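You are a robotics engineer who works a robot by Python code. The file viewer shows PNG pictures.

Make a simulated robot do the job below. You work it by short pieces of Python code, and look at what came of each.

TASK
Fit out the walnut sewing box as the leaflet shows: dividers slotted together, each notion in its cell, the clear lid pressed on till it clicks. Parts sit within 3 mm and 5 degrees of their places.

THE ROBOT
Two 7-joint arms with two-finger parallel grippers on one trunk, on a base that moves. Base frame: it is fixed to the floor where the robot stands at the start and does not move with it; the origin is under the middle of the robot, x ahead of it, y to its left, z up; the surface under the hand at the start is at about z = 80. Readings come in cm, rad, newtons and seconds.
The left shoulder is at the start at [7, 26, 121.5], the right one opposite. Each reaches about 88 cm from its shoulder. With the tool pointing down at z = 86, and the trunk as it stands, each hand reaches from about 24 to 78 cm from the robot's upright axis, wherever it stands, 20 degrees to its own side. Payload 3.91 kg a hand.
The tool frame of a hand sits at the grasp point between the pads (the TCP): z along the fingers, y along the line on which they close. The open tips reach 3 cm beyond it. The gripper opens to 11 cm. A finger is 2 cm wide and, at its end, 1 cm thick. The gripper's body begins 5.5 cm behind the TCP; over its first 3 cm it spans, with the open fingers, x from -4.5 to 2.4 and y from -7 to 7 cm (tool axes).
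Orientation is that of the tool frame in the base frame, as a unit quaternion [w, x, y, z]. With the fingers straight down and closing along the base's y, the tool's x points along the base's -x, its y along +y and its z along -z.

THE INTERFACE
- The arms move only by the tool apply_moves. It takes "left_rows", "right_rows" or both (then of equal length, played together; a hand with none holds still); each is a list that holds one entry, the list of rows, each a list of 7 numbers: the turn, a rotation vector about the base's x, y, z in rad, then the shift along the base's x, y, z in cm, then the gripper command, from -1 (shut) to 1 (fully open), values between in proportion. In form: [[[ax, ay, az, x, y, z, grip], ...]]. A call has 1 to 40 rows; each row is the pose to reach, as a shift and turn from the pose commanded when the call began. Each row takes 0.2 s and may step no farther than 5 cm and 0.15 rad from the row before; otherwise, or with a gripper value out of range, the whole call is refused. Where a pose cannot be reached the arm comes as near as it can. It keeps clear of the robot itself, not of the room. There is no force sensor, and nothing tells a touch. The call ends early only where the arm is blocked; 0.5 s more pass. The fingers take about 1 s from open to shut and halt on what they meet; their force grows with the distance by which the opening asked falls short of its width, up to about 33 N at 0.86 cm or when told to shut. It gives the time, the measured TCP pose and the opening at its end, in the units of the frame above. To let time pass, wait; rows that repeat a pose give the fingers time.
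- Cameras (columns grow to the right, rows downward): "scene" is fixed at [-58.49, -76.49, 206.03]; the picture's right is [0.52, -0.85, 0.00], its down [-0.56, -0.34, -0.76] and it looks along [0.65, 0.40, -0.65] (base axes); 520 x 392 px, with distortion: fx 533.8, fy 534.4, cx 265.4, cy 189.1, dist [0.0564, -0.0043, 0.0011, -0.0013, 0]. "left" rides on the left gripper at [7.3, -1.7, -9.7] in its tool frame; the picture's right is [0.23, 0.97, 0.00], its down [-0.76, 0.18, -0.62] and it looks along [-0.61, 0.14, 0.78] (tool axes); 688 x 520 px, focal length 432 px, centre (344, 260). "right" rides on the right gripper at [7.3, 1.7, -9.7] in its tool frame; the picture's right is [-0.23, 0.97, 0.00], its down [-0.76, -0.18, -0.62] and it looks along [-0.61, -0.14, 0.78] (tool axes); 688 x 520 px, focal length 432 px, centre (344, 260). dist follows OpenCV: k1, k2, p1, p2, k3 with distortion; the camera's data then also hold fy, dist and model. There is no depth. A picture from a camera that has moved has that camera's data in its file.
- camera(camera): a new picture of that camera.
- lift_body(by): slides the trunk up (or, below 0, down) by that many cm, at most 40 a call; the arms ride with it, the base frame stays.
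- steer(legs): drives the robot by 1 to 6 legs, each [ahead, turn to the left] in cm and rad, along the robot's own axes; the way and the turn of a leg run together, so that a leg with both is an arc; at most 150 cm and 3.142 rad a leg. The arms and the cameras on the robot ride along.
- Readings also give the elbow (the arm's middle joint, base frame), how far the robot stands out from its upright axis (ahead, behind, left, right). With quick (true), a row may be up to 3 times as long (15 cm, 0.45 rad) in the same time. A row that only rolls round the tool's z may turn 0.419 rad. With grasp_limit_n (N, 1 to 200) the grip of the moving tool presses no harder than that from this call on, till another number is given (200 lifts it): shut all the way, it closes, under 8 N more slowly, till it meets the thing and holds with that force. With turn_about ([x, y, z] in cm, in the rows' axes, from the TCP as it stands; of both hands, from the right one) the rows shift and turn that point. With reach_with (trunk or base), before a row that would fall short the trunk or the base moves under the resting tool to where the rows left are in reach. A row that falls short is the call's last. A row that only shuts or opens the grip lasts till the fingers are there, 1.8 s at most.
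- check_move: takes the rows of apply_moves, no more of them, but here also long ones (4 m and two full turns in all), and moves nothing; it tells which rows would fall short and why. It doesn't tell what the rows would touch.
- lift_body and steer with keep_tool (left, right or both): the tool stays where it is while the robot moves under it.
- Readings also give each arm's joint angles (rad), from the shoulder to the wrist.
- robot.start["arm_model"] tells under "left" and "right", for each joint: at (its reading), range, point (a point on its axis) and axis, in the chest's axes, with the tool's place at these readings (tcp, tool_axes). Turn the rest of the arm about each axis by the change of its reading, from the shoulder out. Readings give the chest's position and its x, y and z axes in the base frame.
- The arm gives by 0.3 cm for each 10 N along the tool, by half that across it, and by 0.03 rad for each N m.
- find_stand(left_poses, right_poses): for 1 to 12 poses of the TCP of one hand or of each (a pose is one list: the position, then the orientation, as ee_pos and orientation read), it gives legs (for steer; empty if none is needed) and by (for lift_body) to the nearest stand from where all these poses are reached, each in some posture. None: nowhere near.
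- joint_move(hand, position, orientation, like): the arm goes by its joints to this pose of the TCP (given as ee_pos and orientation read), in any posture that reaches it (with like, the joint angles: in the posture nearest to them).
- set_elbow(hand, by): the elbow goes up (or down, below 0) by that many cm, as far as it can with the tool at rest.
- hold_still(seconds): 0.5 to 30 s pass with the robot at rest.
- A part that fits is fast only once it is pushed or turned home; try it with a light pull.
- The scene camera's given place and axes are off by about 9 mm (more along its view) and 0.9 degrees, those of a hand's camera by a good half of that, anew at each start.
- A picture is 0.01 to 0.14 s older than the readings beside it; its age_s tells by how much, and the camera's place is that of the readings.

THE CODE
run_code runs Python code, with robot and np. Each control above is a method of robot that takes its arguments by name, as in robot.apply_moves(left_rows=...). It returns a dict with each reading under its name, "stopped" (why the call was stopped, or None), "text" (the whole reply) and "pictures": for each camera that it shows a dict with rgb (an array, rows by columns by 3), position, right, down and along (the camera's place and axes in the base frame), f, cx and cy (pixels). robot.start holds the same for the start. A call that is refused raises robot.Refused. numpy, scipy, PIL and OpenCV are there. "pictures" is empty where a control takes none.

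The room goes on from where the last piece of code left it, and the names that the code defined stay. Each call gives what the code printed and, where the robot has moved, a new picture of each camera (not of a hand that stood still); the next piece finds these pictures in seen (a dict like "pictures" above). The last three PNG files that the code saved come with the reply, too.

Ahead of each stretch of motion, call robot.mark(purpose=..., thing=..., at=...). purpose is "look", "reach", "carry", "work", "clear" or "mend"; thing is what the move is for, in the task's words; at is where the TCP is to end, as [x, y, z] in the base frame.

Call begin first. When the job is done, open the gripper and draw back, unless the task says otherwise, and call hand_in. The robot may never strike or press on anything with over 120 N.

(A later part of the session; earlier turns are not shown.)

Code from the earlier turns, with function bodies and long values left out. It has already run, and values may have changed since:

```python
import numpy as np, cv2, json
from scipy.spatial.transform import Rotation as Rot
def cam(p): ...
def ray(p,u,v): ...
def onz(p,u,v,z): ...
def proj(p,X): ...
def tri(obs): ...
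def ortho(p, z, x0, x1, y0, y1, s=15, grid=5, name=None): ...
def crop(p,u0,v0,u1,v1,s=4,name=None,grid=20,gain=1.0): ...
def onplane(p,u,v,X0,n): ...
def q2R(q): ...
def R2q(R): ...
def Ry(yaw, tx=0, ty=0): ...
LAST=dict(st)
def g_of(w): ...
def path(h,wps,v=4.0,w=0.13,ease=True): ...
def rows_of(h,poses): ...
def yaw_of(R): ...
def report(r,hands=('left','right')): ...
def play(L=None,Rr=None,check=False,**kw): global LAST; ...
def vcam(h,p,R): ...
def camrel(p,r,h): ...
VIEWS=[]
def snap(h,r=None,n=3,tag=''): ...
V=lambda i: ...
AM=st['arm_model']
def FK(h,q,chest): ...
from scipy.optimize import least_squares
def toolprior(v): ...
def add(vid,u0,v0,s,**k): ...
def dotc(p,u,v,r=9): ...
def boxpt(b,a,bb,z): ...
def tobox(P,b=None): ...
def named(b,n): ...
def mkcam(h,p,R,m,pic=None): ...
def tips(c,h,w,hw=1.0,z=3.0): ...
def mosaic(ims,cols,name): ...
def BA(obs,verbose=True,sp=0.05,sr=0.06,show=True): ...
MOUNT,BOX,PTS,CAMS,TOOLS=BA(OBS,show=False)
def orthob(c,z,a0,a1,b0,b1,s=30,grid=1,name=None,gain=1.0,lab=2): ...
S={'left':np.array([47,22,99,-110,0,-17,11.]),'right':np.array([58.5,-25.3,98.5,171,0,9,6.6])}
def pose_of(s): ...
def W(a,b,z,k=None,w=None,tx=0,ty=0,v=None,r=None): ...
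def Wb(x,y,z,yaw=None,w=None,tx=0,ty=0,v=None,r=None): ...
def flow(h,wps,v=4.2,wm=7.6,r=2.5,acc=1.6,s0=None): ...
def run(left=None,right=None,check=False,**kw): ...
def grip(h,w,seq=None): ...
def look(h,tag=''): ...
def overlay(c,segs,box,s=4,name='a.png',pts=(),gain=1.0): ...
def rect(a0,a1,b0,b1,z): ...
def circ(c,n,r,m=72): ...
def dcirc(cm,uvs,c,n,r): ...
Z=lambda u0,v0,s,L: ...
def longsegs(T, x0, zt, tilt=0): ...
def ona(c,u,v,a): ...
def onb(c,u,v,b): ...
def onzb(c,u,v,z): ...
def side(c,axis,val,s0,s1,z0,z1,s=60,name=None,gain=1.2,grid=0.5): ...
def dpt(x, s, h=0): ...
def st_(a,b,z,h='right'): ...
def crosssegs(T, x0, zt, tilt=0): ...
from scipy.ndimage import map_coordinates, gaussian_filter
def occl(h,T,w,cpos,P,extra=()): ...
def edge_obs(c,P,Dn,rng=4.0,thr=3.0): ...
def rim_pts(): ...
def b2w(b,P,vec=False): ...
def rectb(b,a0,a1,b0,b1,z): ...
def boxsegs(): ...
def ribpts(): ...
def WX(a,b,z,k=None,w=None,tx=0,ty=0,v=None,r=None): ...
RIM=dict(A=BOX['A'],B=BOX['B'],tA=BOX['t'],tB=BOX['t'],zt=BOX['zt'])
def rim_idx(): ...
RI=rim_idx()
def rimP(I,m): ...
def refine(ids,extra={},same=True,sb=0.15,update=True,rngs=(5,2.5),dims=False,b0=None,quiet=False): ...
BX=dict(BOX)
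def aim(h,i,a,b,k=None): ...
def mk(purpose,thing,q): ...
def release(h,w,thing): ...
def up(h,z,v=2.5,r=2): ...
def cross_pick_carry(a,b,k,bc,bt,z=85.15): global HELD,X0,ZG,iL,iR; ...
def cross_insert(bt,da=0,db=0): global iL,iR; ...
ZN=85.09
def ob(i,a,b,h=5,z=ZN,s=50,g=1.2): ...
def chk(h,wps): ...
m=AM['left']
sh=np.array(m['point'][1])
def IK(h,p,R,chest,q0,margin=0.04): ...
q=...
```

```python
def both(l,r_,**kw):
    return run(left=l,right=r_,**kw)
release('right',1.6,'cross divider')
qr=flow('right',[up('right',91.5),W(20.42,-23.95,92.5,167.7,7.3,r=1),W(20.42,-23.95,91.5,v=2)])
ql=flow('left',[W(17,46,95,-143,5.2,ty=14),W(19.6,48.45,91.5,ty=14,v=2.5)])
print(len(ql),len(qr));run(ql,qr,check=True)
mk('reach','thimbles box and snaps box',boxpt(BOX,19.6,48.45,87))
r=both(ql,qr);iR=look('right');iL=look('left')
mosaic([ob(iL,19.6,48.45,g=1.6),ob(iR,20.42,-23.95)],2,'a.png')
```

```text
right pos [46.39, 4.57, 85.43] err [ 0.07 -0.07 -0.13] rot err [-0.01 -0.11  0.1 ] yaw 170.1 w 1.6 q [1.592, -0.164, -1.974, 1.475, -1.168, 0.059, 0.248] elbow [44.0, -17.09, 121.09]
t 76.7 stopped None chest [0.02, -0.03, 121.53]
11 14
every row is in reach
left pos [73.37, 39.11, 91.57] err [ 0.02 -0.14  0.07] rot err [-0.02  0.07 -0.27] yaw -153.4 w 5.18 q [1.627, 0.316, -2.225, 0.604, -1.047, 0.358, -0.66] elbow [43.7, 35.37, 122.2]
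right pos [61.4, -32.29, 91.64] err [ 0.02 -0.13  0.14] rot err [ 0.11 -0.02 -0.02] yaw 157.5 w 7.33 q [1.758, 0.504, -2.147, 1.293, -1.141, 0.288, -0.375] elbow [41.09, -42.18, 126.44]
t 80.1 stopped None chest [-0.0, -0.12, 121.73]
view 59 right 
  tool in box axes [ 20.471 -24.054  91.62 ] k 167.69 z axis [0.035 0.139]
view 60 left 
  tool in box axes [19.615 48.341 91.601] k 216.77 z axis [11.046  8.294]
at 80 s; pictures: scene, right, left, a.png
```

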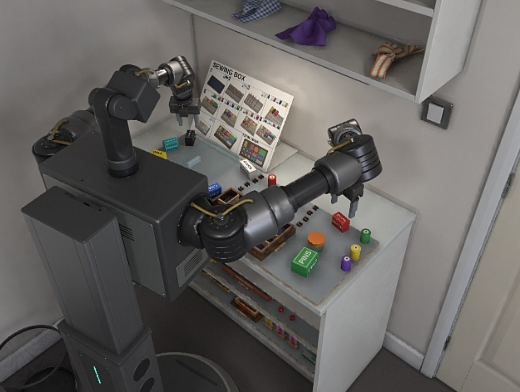

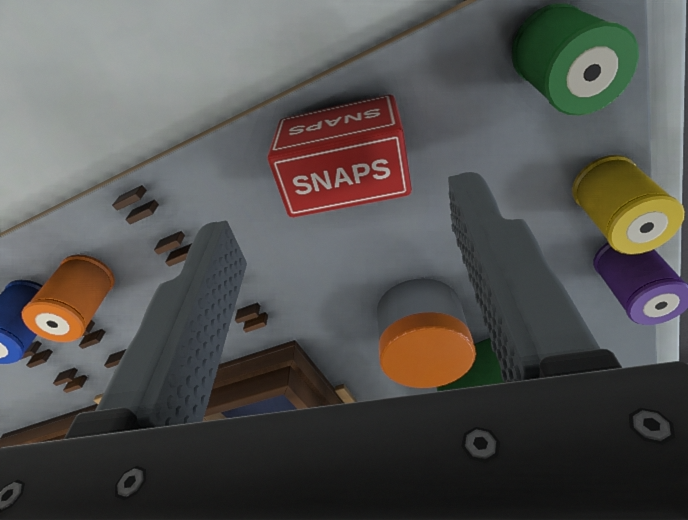

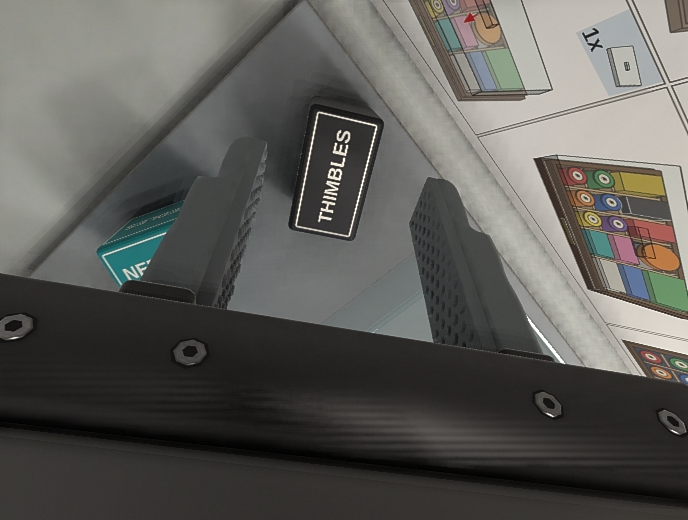

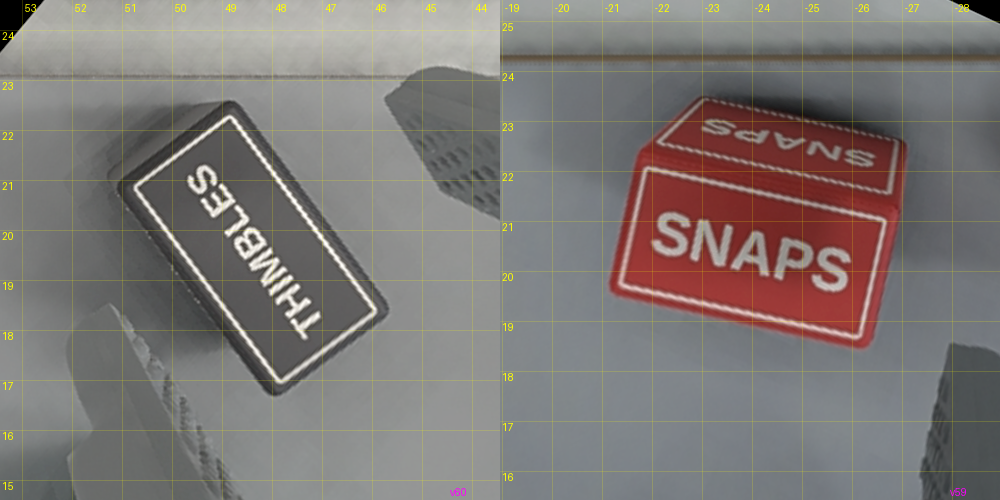

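```python
def fit_frame(i,a,b,yaw,Lh,Wh,z=ZN,dark=False,frame=None,rngs=(0.35,0.15),free=True):
    """printed frame on a box top; frame: BOX or BX; yaw of the long axis from +a"""
    fr=frame or BOX;c=CAMS[i];im=gaussian_filter(c['rgb'].astype(float).min(2) if not dark else -c['rgb'].astype(float).max(2),0.5)
    x=np.array([a,b,yaw,Lh,Wh],float);v=VIEWS[i]
    def pts(x):
        u=np.array([np.cos(np.radians(x[2])),np.sin(np.radians(x[2]))]);n=np.array([-u[1],u[0]]);P=[];N=[]
        for sg in(-1,1):
            for s in np.linspace(-.85,.85,18):P.append(x[:2]+u*s*Lh+n*sg*x[4]);N.append(n*sg)
            for s in np.linspace(-.75,.75,10):P.append(x[:2]+n*s*Wh+u*sg*x[3]);N.append(u*sg)
        return np.array(P),np.array(N)
    w3=lambda P:np.moveaxis(boxpt(fr,P[...,0],P[...,1],np.full(P.shape[:-1],z)),0,-1)
    for rng in rngs:
        P,N=pts(x);ss=np.arange(-rng-.16,rng+.161,0.02);G=P[:,None]+N[:,None]*ss[None,:,None];uv=proj(c,w3(G))
        pr=map_coordinates(im,[uv[...,1],uv[...,0]],order=1,mode='nearest');rd=np.minimum(pr[:,8:-8]-pr[:,:-16],pr[:,8:-8]-pr[:,16:]);k=rd.argmax(1);ii=np.arange(len(P));best=rd[ii,k]
        wgt=np.clip(rd-0.5*best[:,None],0,None)*(np.abs(np.arange(rd.shape[1])[None]-k[:,None])<6);off=(wgt*ss[8:-8]).sum(1)/(wgt.sum(1)+1e-9)
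        uv0=proj(c,w3(P));ok=(best>12)&~occl(v['h'],TOOLS[i],v['w']+0.3,c['position'],w3(P))&(uv0[:,1]>4)&(uv0[:,0]>4)&(uv0[:,0]<683)
        Q=P+N*off[:,None]
        s=least_squares(lambda y:np.r_[(((pts(y)[0]-Q)*N).sum(1))[ok]/0.03,(y[3:]-[Lh,Wh])/(0.2 if free else 0.005),(y[:3]-x[:3])/[2,2,20]],x,loss='soft_l1');x=s.x
    print(' frame v%d: a %.2f b %.2f yaw %.2f half %.2f %.2f n %d rms %.3f'%(i,*x,ok.sum(),0.03*np.sqrt(np.mean(s.fun[:ok.sum()]**2))));return x
fT=fit_frame(iL,19.6,48.42,37,2.42,1.2);fS=fit_frame(iR,20.4,-24,77.7,2.45,1.22)
ql=flow('left',[W(fT[0]-0.6*np.cos(np.radians(fT[2])),fT[1]-0.6*np.sin(np.radians(fT[2]))+0.08,87.1,fT[2]-180+0.2,ty=14,v=1.6)])
qr=flow('right',[W(fS[0]-0.03,fS[1]+0.08,86.95,fS[2]+90,v=1.6)])
r=both(ql,qr);look('left');look('right');
```

```text
frame v60: a 19.61 b 48.34 yaw 36.71 half 2.44 1.20 n 56 rms 0.002
 frame v59: a 20.37 b -24.00 yaw 77.59 half 2.45 1.20 n 56 rms 0.002
left pos [72.8, 38.86, 87.19] err [-0.02 -0.09  0.09] rot err [-0.1  -0.07 -0.2 ] yaw -153.4 w 5.18 q [1.55, 0.314, -2.21, 0.593, -0.988, 0.318, -0.642] elbow [43.95, 35.23, 119.01]
right pos [61.31, -32.24, 86.98] err [ 0.01 -0.12  0.03] rot err [ 0.11 -0.02  0.09] yaw 157.5 w 7.33 q [1.667, 0.492, -2.152, 1.251, -1.08, 0.243, -0.382] elbow [41.42, -41.64, 123.5]
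t 81.4 stopped None chest [0.01, -0.12, 121.74]
view 61 left 
  tool in box axes [19.136 47.979 87.211] k 216.74 z axis [11.118  8.257]
view 62 right 
  tool in box axes [ 20.362 -24.032  86.982] k 167.69 z axis [0.058 0.12 ]
at 81 s; pictures: scene, right, left
```

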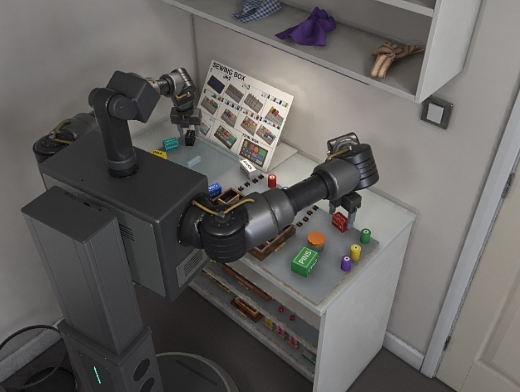

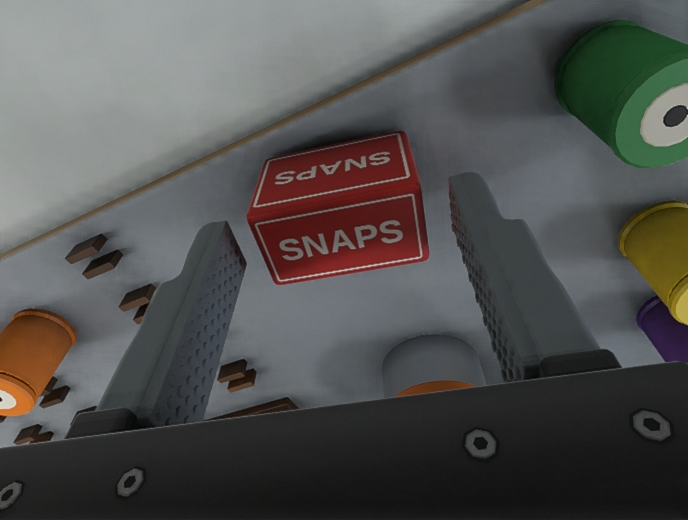

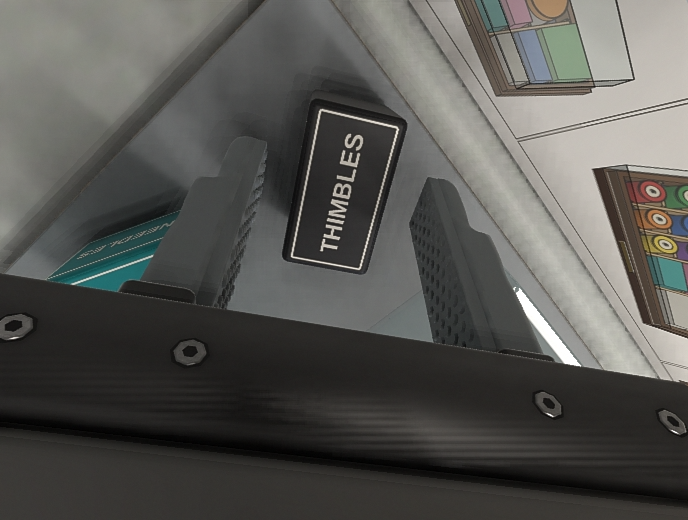

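```python
print(tobox(tri([(CAMS[0],352,10),(CAMS[5],403,32)])[0]),tobox(tri([(CAMS[0],325,95),(CAMS[5],441,113)])[0]))
r=both(grip('left',0),grip('right',0),grasp_limit_n=15);gL=look('left');gR=look('right')
fT=fit_frame(gL,*fT);fS=fit_frame(gR,*fS)
def hold(i,f,z=ZN):
    p,R=TOOLS[i];c=boxpt(BOX,f[0],f[1],z);Ro=Rot.from_euler('z',BOX['yaw']+f[2],degrees=True)
    H=dict(p=R.inv().apply(c-p),R=R.inv()*Ro,f=f);print(' in hand',H['p']);return H
HT=hold(gL,fT);HS=hold(gR,fS)
CELL=dict(c1=11.67,c2=7.55,c3=3.45,c4=-1.84,c5=-9.41,back=4.12,mid=-1.2,front=-5.32)
ZF=85.09+0.55
def place_wp(H,a,b,ztop,k,tx=0,ty=0,v=None,r=None):
    R=Ry(BX['yaw']+k,tx,ty);p=boxpt(BX,a,b,ztop)-R.apply(H['p']);return Wb(*p,BX['yaw']+k,tx=tx,ty=ty,v=v,r=r)
```

```text
[ 4.988 32.826 84.782] [10.355 32.85  87.381]
left pos [72.78, 38.89, 87.22] err [-0.04 -0.06  0.12] rot err [-0.02  0.07 -0.18] yaw -153.4 w 2.98 q [1.548, 0.312, -2.211, 0.588, -0.99, 0.323, -0.644] elbow [43.58, 35.33, 118.94]
right pos [61.27, -32.16, 87.0] err [-0.03 -0.04  0.05] rot err [ 0.11 -0.02  0.09] yaw 157.5 w 5.36 q [1.667, 0.494, -2.15, 1.255, -1.08, 0.241, -0.382] elbow [41.59, -41.71, 123.26]
t 83.3 stopped None chest [-0.01, -0.12, 121.73]
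view 63 left 
  tool in box axes [19.104 47.985 87.204] k 216.74 z axis [10.986  8.234]
view 64 right 
  tool in box axes [ 20.316 -23.991  86.991] k 167.75 z axis [0.022 0.121]
 frame v63: a 19.58 b 48.35 yaw 36.58 half 2.44 1.19 n 56 rms 0.003
 frame v64: a 20.37 b -24.00 yaw 77.65 half 2.42 1.20 n 56 rms 0.002
 in hand [ 0.074 -0.008  2.195]
 in hand [0.054 0.007 1.901]
at 83 s; pictures: scene, right, left
```

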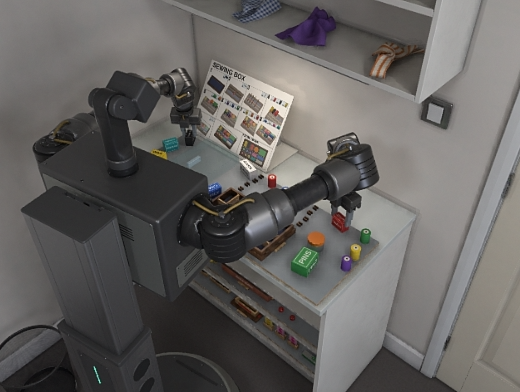

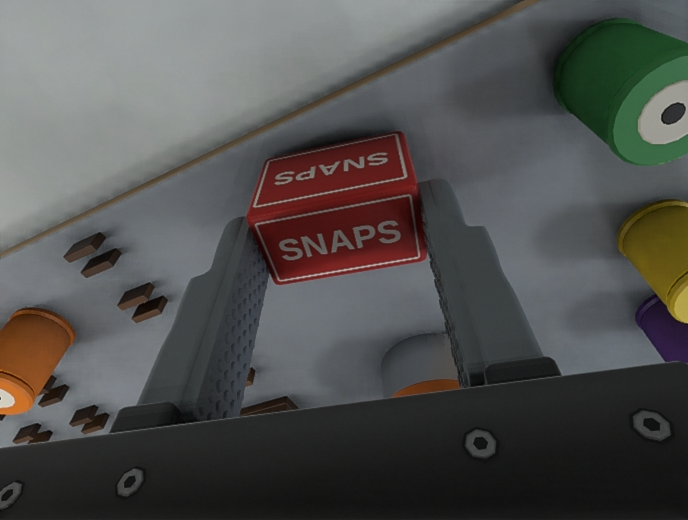

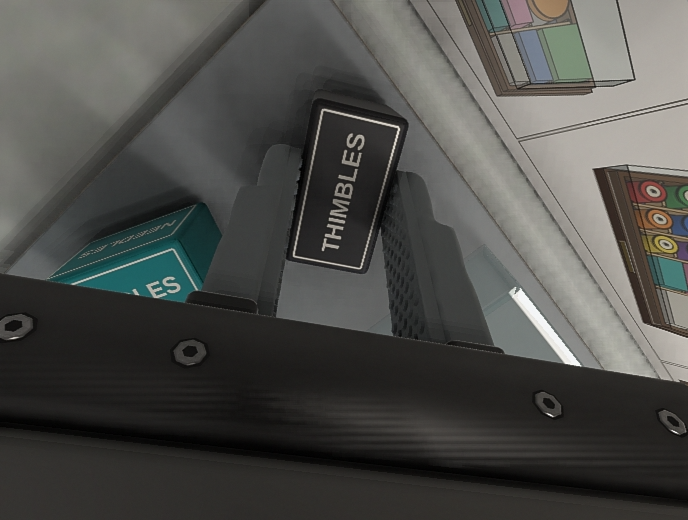

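```python
ql=flow('left',[up('left',95.3,2.4,2),place_wp(HT,CELL['back'],CELL['c2'],93.2,-180,ty=14,r=2),place_wp(HT,CELL['back'],CELL['c2'],89.2,-180,ty=14,v=1.8)])
qr=flow('right',[up('right',93.5,2.4,2),W(10,-18,93.5,120,v=2)])
mk('carry','thimbles box',boxpt(BX,3.6,7.55,87.7))
r=both(ql,qr);iL=look('left');iR=look('right')
def heldpose(i,H,dark=False):
    p,R=TOOLS[i];c=tobox(p+R.apply(H['p']),BX);M=(R*H['R']).as_matrix();yaw=np.degrees(np.arctan2(M[1,0],M[0,0]))-BX['yaw']
    print(' predicted',c,'yaw %.2f'%yaw,'tilt',np.degrees(M[:2,2]))
    f=fit_frame(i,c[0],c[1],yaw,H['f'][3],H['f'][4],z=c[2],dark=dark,frame=BX);return f,c[2]
def heldbox(H,L,Wd):
    C=np.array([[sx*L/2,sy*Wd/2,z] for sx in(-1,1) for sy in(-1,1) for z in(0,-4.13)]);P=H['p']+H['R'].apply(C);return [(P.min(0)-.15,P.max(0)+.15)]
def gridsegs():
    o=boxsegs()
    for a in(BX['a1'],BX['a2']):o.append(rectb(BX,a-.2,a+.2,-13.45,13.45,84.13))
    for k in(1,2,3,4):b=BX['b%d'%k];o.append(rectb(BX,-7.08,7.08,b-.2,b+.2,84.13))
    return o
refine([iL],{iL:heldbox(HT,5.45,3)});f,zt=heldpose(iL,HT)
overlay(CAMS[iL],gridsegs(),(0,0,688,400),2,'a.png');
```

```text
left pos [50.1, 1.95, 91.41] err [-0.21  0.06  0.1 ] rot err [ 0.18 -0.08 -0.02] yaw 169.9 w 2.98 q [1.712, 0.042, -1.93, 1.777, -1.194, -0.176, -0.023] elbow [44.4, 24.92, 126.0]
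right pos [52.22, -24.67, 93.52] err [ 0.05 -0.21  0.02] rot err [0.07 0.09 0.21] yaw 110.0 w 5.36 q [1.784, 0.553, -1.986, 1.791, -1.237, 0.112, 0.867] elbow [40.19, -43.48, 127.38]
t 87.2 stopped None chest [0.02, -0.18, 121.43]
view 65 left 
  tool in box axes [ 3.359  7.586 91.355] k 180.11 z axis [13.857  0.183]
view 66 right 
  tool in box axes [ 10.076 -18.151  93.499] k 120.34 z axis [-0.021  0.081]
 view 65 n 171 n(b) 78 med|r| 0.21 tool in box [ 3.399  7.563 91.341] k 179.99 corr [ 0.    0.   -0.01  0.    0.    0.  ]
 box moved [-0.021  0.021] yaw 0.12 
 predicted [ 4.001  7.576 89.229] yaw -0.14 tilt [-0.148 -0.103]
 frame v65: a 4.00 b 7.58 yaw -0.15 half 2.44 1.19 n 56 rms 0.003
at 87 s; pictures: scene, right, left, a.png
```

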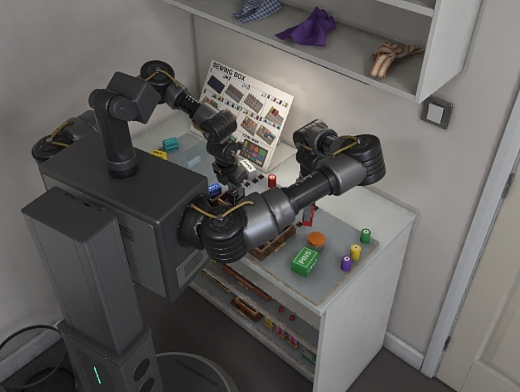

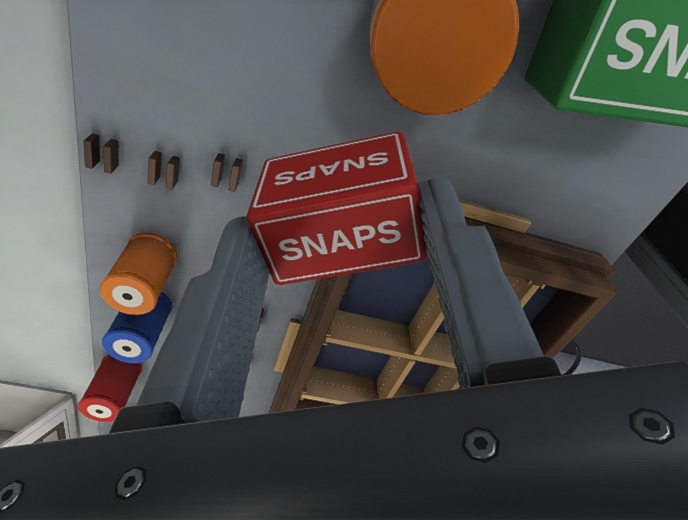

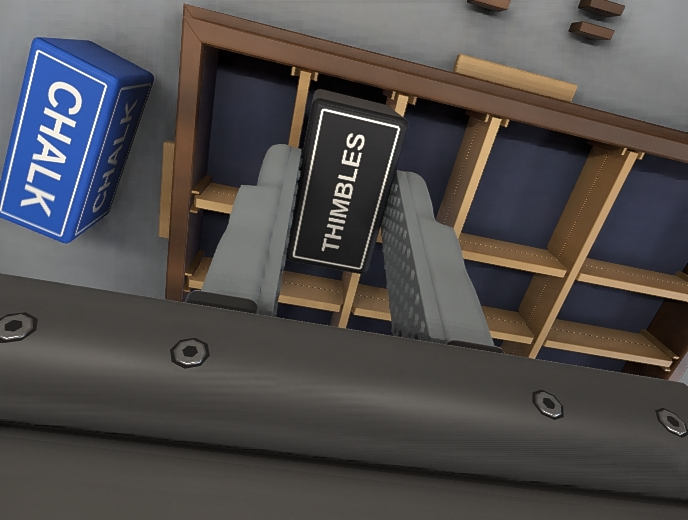

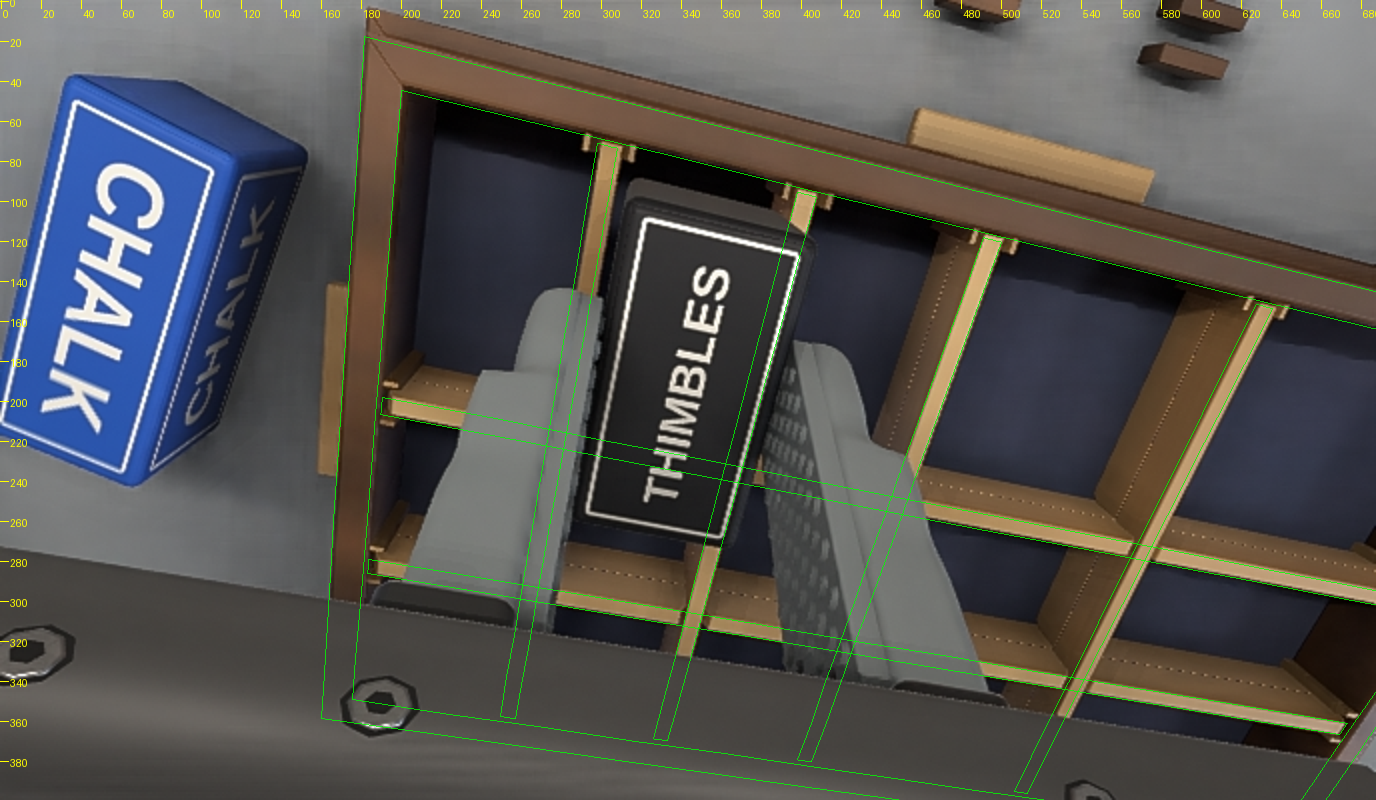

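```python
def set_down(h,i,f,zt,a,b,yaw=None,zgoal=None,v=1.1):
    """shift the command so that the held thing (pose f, top zt in box axes) ends at (a,b), top at zgoal"""
    s=S[h];d=boxpt(BX,a,b,0)-boxpt(BX,f[0],f[1],0);dy=0 if yaw is None else (yaw-f[2]+90)%180-90
    zg=ZF-0.1 if zgoal is None else zgoal;dz=zg-zt
    print(' shift',d[:2],'turn %.2f'%dy,'dz %.2f'%dz)
    return flow(h,[Wb(s[0]+d[0],s[1]+d[1],s[2]-0.5,s[3]+dy,tx=s[4],ty=s[5],v=1.0,r=0.2),Wb(s[0]+d[0],s[1]+d[1],s[2]+dz,tx=s[4],ty=s[5],v=v)])
ql=set_down('left',iL,f,zt,4.04,CELL['c2'],0)
r=run(left=ql);iL=look('left');refine([iL],{iL:heldbox(HT,5.45,3)},update=True);f,zt=heldpose(iL,HT)
```

```text
shift [ 0.034 -0.034] turn 0.15 dz -3.69
left pos [50.21, 1.88, 87.92] err [-0.13  0.02  0.3 ] rot err [ 0.29 -0.2  -0.15] yaw 169.9 w 2.98 q [1.642, 0.03, -1.969, 1.726, -1.159, -0.234, -0.063] elbow [44.73, 24.1, 123.17]
t 88.5 stopped None chest [-0.03, -0.14, 121.43]
view 67 left 
  tool in box axes [ 3.434  7.56  87.847] k 180.04 z axis [13.941  0.307]
 view 67 n 138 n(b) 59 med|r| 0.20 tool in box [ 3.504  7.536 87.837] k 179.93 corr [ 0.   -0.   -0.01  0.01  0.01  0.  ]
 box moved [-0.053  0.018] yaw 0.11 
 predicted [ 4.109  7.554 85.725] yaw -0.17 tilt [-0.255 -0.227]
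 frame v67: a 4.11 b 7.56 yaw -0.15 half 2.44 1.19 n 56 rms 0.003
at 89 s; pictures: scene, left
```

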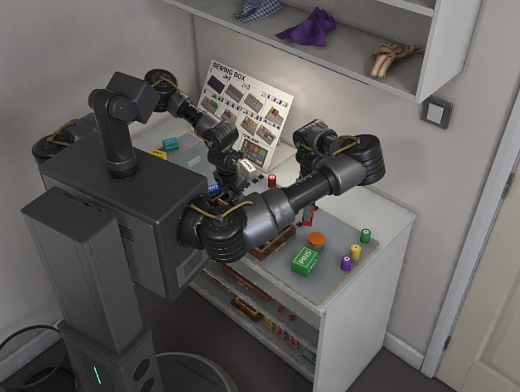

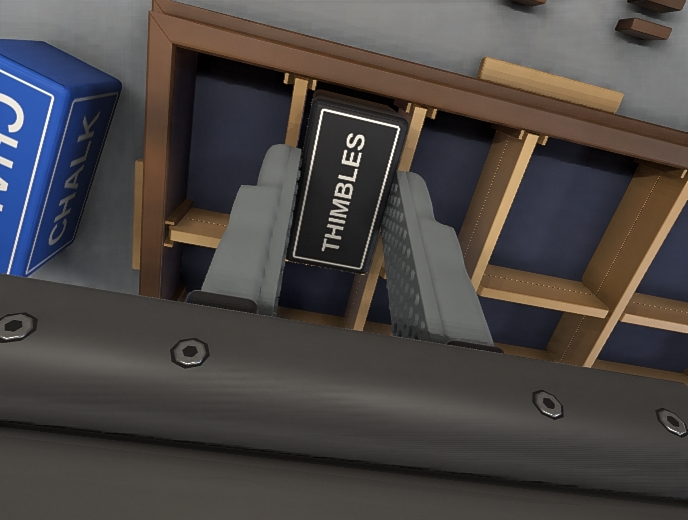

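```python
ZF=85.69
release('left',4.2,'thimbles box')
ql=flow('left',[up('left',93.5,2.5,2),W(3.25,48.05,93.5,-160.6,7.3,r=1.5),W(3.25,48.05,91.8,v=2)])
qr=[S['right'].copy()]*4+flow('right',[place_wp(HS,4.02,CELL['c3'],91.6,90,v=3.2,r=1),place_wp(HS,4.02,CELL['c3'],90.4,90,v=1.6)])
print(len(ql),len(qr))
mk('carry','snaps box',boxpt(BX,4.02,3.45,87.5))
r=both(ql,qr);iL=look('left');iR=look('right')
refine([iR],{iR:heldbox(HS,5.45,3)});f,zt=heldpose(iR,HS)
print('thimbles');fit_frame(iR,4.1,7.55,0,2.44,1.2,z=ZF,frame=BX)
overlay(CAMS[iR],gridsegs(),(0,0,688,400),2,'a.png');
fW=fit_frame(iL,3.25,48.05,109.4,2.44,1.2,dark=True)
orthob(CAMS[iL],ZN,-12,10,36,60,40,2,'b.png');
```

```text
left pos [50.22, 1.85, 87.66] err [-0.12 -0.01  0.04] rot err [ 0.3  -0.09 -0.15] yaw 169.9 w 4.2 q [1.641, 0.03, -1.969, 1.726, -1.157, -0.236, -0.063] elbow [44.86, 24.17, 122.58]
t 89.3 stopped None chest [0.03, -0.15, 121.42]
14 13
left pos [56.98, 41.99, 91.82] err [-0.21  0.25  0.02] rot err [-0.12  0.1   0.17] yaw -170.6 w 7.29 q [1.773, 0.759, -2.103, 1.419, -1.206, 0.204, -0.75] elbow [35.82, 50.27, 126.04]
right pos [50.02, -2.0, 92.28] err [-0.01  0.21 -0.02] rot err [-0.16  0.01  0.24] yaw 80.2 w 5.36 q [1.747, 0.012, -1.953, 1.593, -1.19, 0.166, 1.751] elbow [44.53, -23.69, 127.3]
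t 92.8 stopped None chest [-0.05, 0.02, 121.65]
view 68 left 
  tool in box axes [ 2.958 48.213 91.84 ] k 199.51 z axis [-0.116 -0.032]
view 69 right 
  tool in box axes [ 3.945  3.665 92.334] k 90.34 z axis [ 0.063 -0.128]
 view 69 n 172 n(b) 67 med|r| 0.18 tool in box [ 3.971  3.619 92.369] k 90.11 corr [-0.   -0.    0.03  0.    0.02 -0.  ]
 box moved [-0.015  0.029] yaw 0.23 
 predicted [ 3.966  3.56  90.468] yaw 0.01 tilt [0.098 0.119]
 frame v69: a 3.97 b 3.57 yaw -0.04 half 2.42 1.20 n 56 rms 0.002
thimbles
 frame v69: a 3.87 b 7.56 yaw -0.12 half 2.51 1.09 n 41 rms 0.032
 frame v68: a 3.09 b 48.05 yaw 110.10 half 2.46 1.21 n 56 rms 0.003
at 93 s; pictures: scene, right, left, a.png, b.png
```

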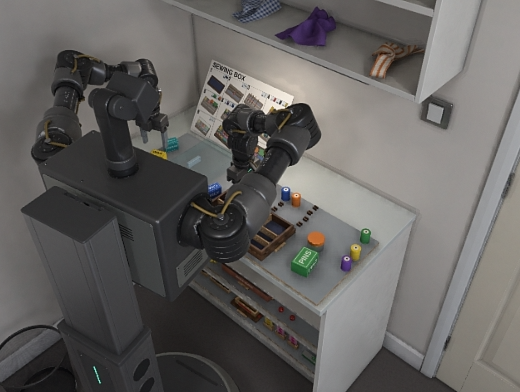

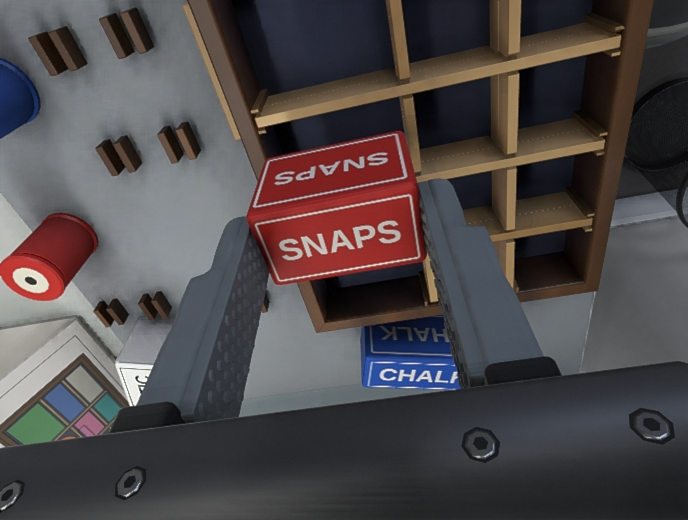

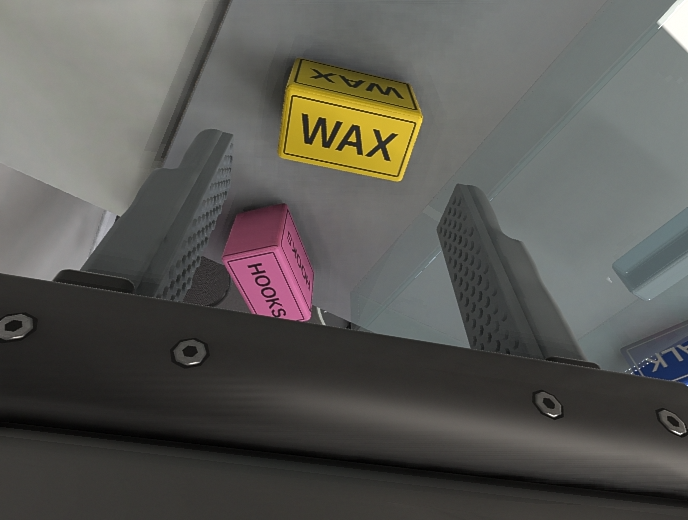

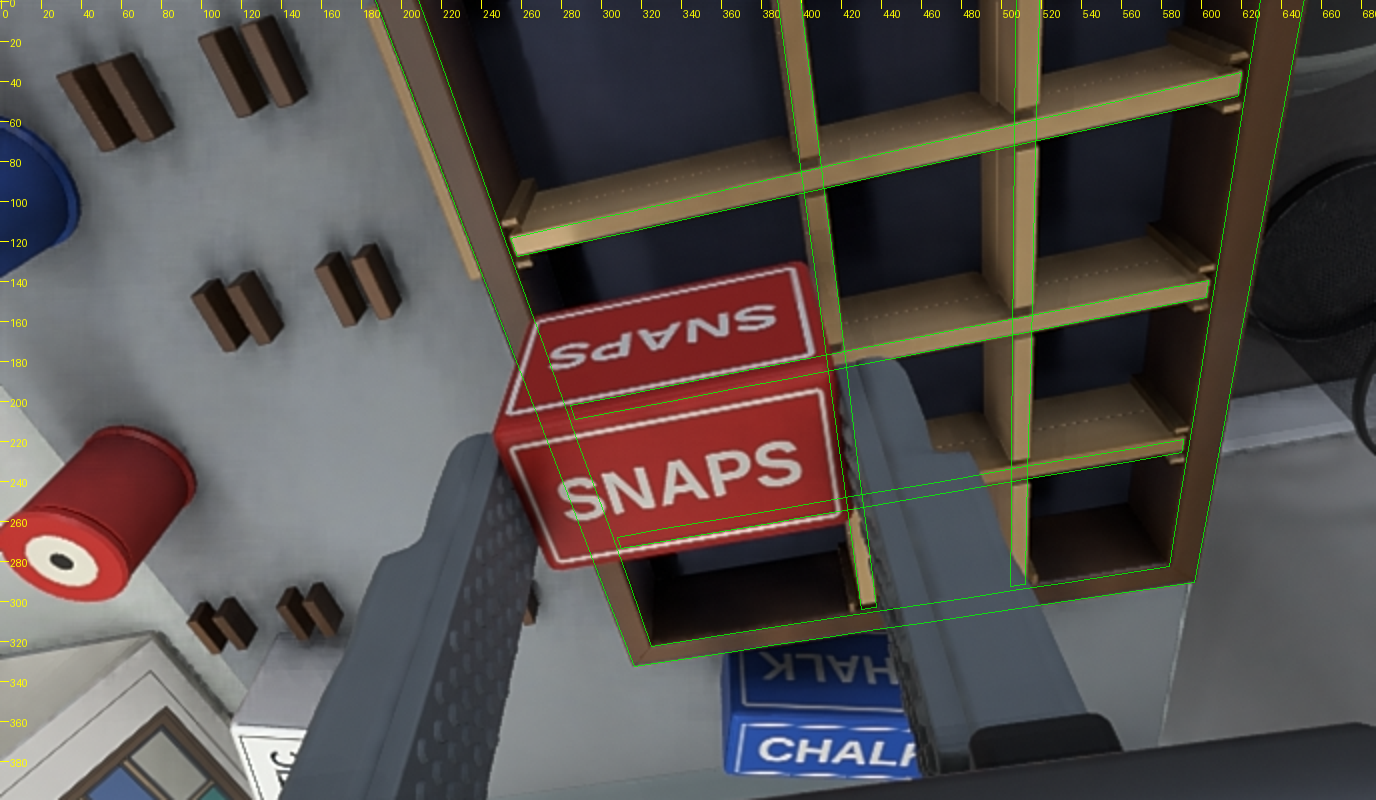

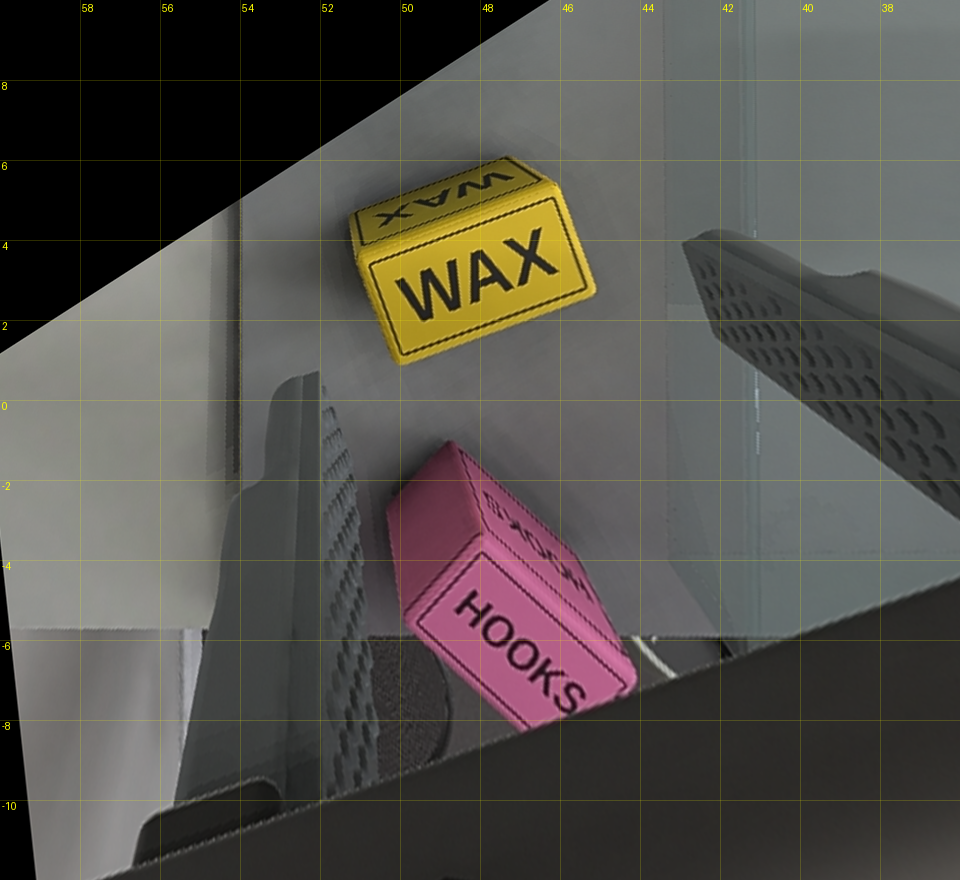

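```python
def onto(h,i,a,b,z,k=None,v=1.6,frame=None):
    """go down to tool pose (a,b,z,k) in table axes, allowing for half of the arm's present offset"""
    p,R=TOOLS[i];e=(VIEWS[i]['ee']+p)/2-S[h][:3];P=boxpt(frame or BOX,a,b,z)-e*[0.7,0.7,0.5];s=S[h]
    yaw=s[3] if k is None else s[3]+((BOX['yaw']+k-yaw_of(R)+180)%360-180)
    return flow(h,[Wb(*P,yaw,tx=s[4],ty=s[5],v=v)])
qr=set_down('right',iR,f,zt,4.04,CELL['c3'],0)
ql=onto('left',iL,fW[0],fW[1],86.97,fW[2]+90)
r=both(ql,qr);iL=look('left');iR=look('right')
refine([iR],{iR:heldbox(HS,5.45,3)});f,zt=heldpose(iR,HS);fW=fit_frame(iL,*fW,dark=True)
```

```text
shift [ 0.051 -0.126] turn 0.04 dz -4.88
left pos [57.16, 41.6, 87.2] err [-0.03 -0.01  0.24] rot err [0.1  0.12 0.05] yaw -170.1 w 7.29 q [1.67, 0.735, -2.103, 1.363, -1.131, 0.166, -0.756] elbow [36.91, 49.42, 123.18]
right pos [50.05, -2.29, 87.61] err [-0.04  0.04  0.19] rot err [-0.09 -0.07  0.2 ] yaw 80.2 w 5.36 q [1.653, 0.002, -1.997, 1.545, -1.148, 0.093, 1.716] elbow [44.33, -23.37, 123.67]
t 94.3 stopped None chest [-0.09, 0.04, 121.67]
view 70 left 
  tool in box axes [ 3.215 47.918 87.12 ] k 199.95 z axis [-0.145  0.062]
view 71 right 
  tool in box axes [ 3.979  3.452 87.555] k 90.38 z axis [ 0.084 -0.094]
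 view 71 n 85 n(b) 0 med|r| 0.32 tool in box [ 3.969  3.406 87.556] k 90.13 corr [-0.  0.  0.  0. -0. -0.]
 box moved [0.021 0.029] yaw 0.25 
 predicted [ 3.965  3.349 85.655] yaw 0.03 tilt [0.052 0.086]
 frame v71: a 3.97 b 3.36 yaw 0.06 half 2.42 1.20 n 56 rms 0.002
 frame v70: a 3.19 b 48.03 yaw 110.07 half 2.44 1.20 n 56 rms 0.003
at 94 s; pictures: scene, right, left
```

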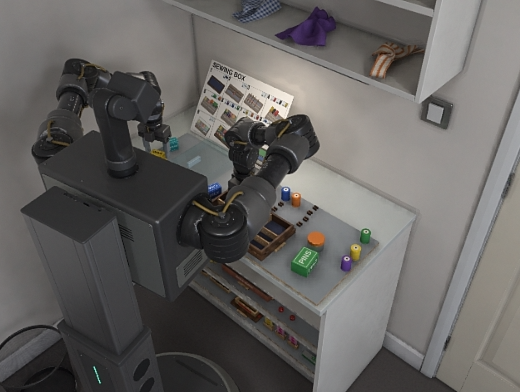

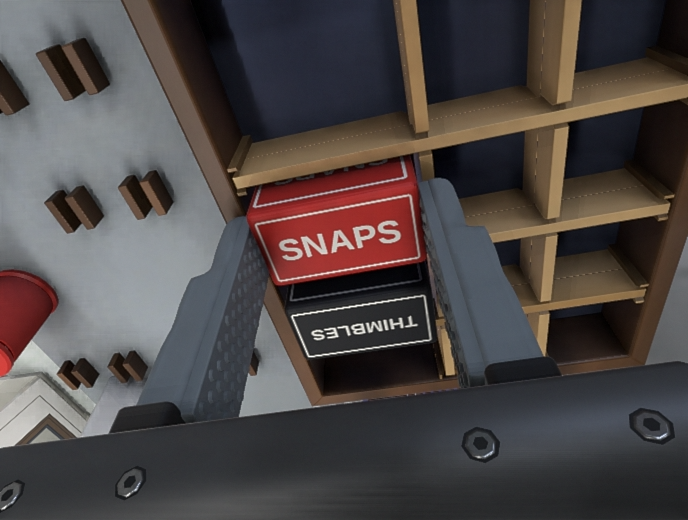

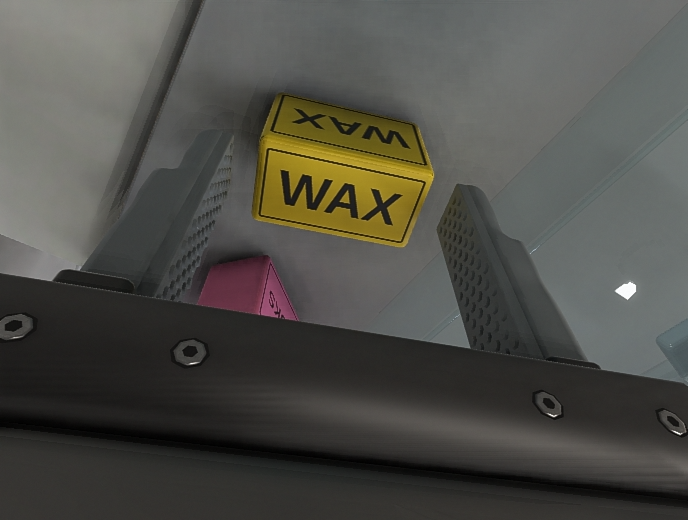

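```python
PLACED=[]  # (a,b,half a,half b) occluders in box axes
def occl_world(cpos,Pw):
    o=tobox(cpos,BX);Q=tobox(Pw,BX);d=Q-o;m=np.zeros(len(Q),bool)
    for a,b,ha,hb in PLACED:
        t0=(np.array([a-ha-.2,b-hb-.2,82])-o)/d;t1=(np.array([a+ha+.2,b+hb+.2,ZF+.15])-o)/d;lo=np.minimum(t0,t1).max(1);hi=np.maximum(t0,t1).min(1);m|=(lo<hi)&(lo<1)&(hi>0)
    return m
def edges_model():
    P=rimP(RI,RIM).tolist();D=np.c_[RI[:,0]==1,RI[:,0]==0,0*RI[:,0]].astype(float).tolist();Wt=[1.]*len(P)
    bs=[BOX['b%d'%k] for k in(1,2,3,4)]
    for sg in(-.2,.2):
        for a in(BOX['a1'],BOX['a2']):
            for s in np.arange(-12.8,12.9,0.5):
                if min(abs(s-b) for b in bs)>0.8:P.append([a+sg,s,84.14]);D.append([0,1,0]);Wt.append(.3)
        for b in bs:
            for s in np.arange(-6.5,6.6,0.4):
                if min(abs(s-BOX['a1']),abs(s-BOX['a2']))>0.5:P.append([s,b+sg,84.14]);D.append([1,0,0]);Wt.append(.4)
    return np.array(P),np.array(D,float),np.array(Wt)
EM=edges_model()
def refine2(i,extra=(),sb=0.1,rngs=(4,2.2)):
    P,Dn,Wt=EM;T0=toolprior(VIEWS[i]);v=VIEWS[i];x=np.zeros(9);b0=dict(BX)
    def un(x):
        b=dict(b0);b['x']+=x[0];b['y']+=x[1];b['yaw']+=x[2];T=(T0[0]+x[3:6],Rot.from_rotvec(np.radians(x[6:]))*T0[1]);return b,T,mkcam(v['h'],*T,MOUNT[v['h']],V(i))
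    for rng in rngs:
        b,T,C=un(x);Pw=b2w(b,P);uv,n,ok=edge_obs(C,Pw,b2w(b,Dn,1),rng);ok&=~occl(v['h'],T,v['w'],C['position'],Pw,extra)&~occl_world(C['position'],Pw)
        def res(x):
            b,T,C=un(x);rr=((proj(C,b2w(b,P[ok]))-uv[ok])*n[ok]).sum(1);rr=np.sign(rr)*0.6*np.sqrt(np.log1p((rr/0.6)**2))
            return np.r_[rr*Wt[ok],x[:3]/[sb,sb,sb*2],x[3:]/([.06]*3+[.06]*3)]
        x=least_squares(res,x).x
    b,T,C=un(x);TOOLS[i]=T;CAMS[i]=C;BX.update(b)
    print(' v%d n(a) %d n(b) %d'%(i,(Dn[ok,1]>0).sum(),(Dn[ok,0]>0).sum()),'tool in box',tobox(T[0],b),'box',tobox([b['x'],b['y'],0])[:2],'yaw %.2f'%(b['yaw']-BOX['yaw']))
PLACED+=[(4.1,7.55,2.72,1.5)]
refine2(iR,heldbox(HS,5.45,3));f,zt=heldpose(iR,HS);fit_frame(iR,4.1,7.55,0,2.44,1.2,z=ZF,frame=BX)
PLACED+=[(4.0,3.42,2.72,1.5)]
mk('clear','snaps box',S['right'][:3]+[0,0,5])
r=both(grip('left',0),grip('right',6.6));gL=look('left');fW=fit_frame(gL,*fW,dark=True);HW=hold(gL,fW)
qr=flow('right',[up('right',92.5,2.5,2),W(-0.81,-25.86,92.5,190,7.2,r=1),W(-0.81,-25.86,91.5,v=2)])
ql=flow('left',[up('left',95,2.4,2),place_wp(HW,4.08,11.62,93.0,-90,r=1.5),place_wp(HW,4.08,11.62,90.4,-90,v=1.8)])
mk('carry','wax box',boxpt(BX,4.08,11.62,87.6))
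r=both(ql,qr);iL=look('left');iR=look('right')
refine2(iL,heldbox(HW,5.45,3));f,zt=heldpose(iL,HW,True);fP=fit_frame(iR,-0.81,-25.86,10,3.37,2.15)
overlay(CAMS[iL],gridsegs(),(0,0,688,400),2,'a.png');
```

```text
v71 n(a) 114 n(b) 89 tool in box [ 3.973  3.445 87.551] box [0.02  0.001] yaw 0.24
 predicted [ 3.969  3.388 85.65 ] yaw 0.05 tilt [0.057 0.075]
 frame v71: a 3.97 b 3.40 yaw 0.07 half 2.42 1.20 n 56 rms 0.002
 frame v71: a 4.02 b 7.51 yaw -0.30 half 2.44 1.20 n 56 rms 0.006
left pos [57.28, 41.53, 87.03] err [ 0.09 -0.08  0.07] rot err [-0.02  0.23  0.05] yaw -170.1 w 5.37 q [1.67, 0.735, -2.101, 1.361, -1.133, 0.168, -0.756] elbow [37.17, 49.38, 122.72]
right pos [50.08, -2.29, 87.42] err [-0.01  0.04 -0.  ] rot err [-0.09 -0.07  0.2 ] yaw 80.2 w 6.65 q [1.653, 0.002, -1.998, 1.545, -1.148, 0.091, 1.716] elbow [44.85, -23.35, 123.4]
t 96.1 stopped None chest [0.01, 0.08, 121.55]
view 72 left 
  tool in box axes [ 3.309 47.909 87.019] k 199.98 z axis [-0.174 -0.014]
 frame v72: a 3.22 b 48.01 yaw 109.86 half 2.53 1.20 n 56 rms 0.005
 in hand [-0.047 -0.123  1.929]
left pos [51.58, 5.73, 92.43] err [-0.1  -0.05  0.1 ] rot err [-0.19 -0.31 -0.21] yaw -100.1 w 5.36 q [1.745, 0.105, -1.948, 1.618, -1.201, 0.152, 1.333] elbow [44.72, 27.26, 126.77]
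right pos [40.21, -30.36, 91.48] err [ 0.07 -0.07 -0.02] rot err [ 0.11 -0.11  0.05] yaw 179.9 w 7.16 q [1.873, 0.78, -2.178, 2.269, -1.134, -0.08, -0.162] elbow [34.89, -50.54, 128.23]
t 100.4 stopped None chest [0.0, 0.11, 121.34]
view 73 left 
  tool in box axes [ 4.087 11.66  92.403] k -89.98 z axis [ 0.296 -0.148]
view 74 right 
  tool in box axes [ -0.783 -25.877  91.477] k 190.07 z axis [0.137 0.033]
 v73 n(a) 99 n(b) 141 tool in box [ 4.058 11.673 92.466] box [ 0.037 -0.013] yaw 0.07
 predicted [ 3.945 11.622 90.536] yaw 179.84 tilt [-0.326  0.032]
 frame v73: a 4.20 b 11.49 yaw 179.67 half 2.55 1.33 n 47 rms 0.017
 frame v74: a -0.89 b -25.86 yaw 10.09 half 3.35 2.14 n 56 rms 0.003
at 100 s; pictures: scene, right, left, a.png
```

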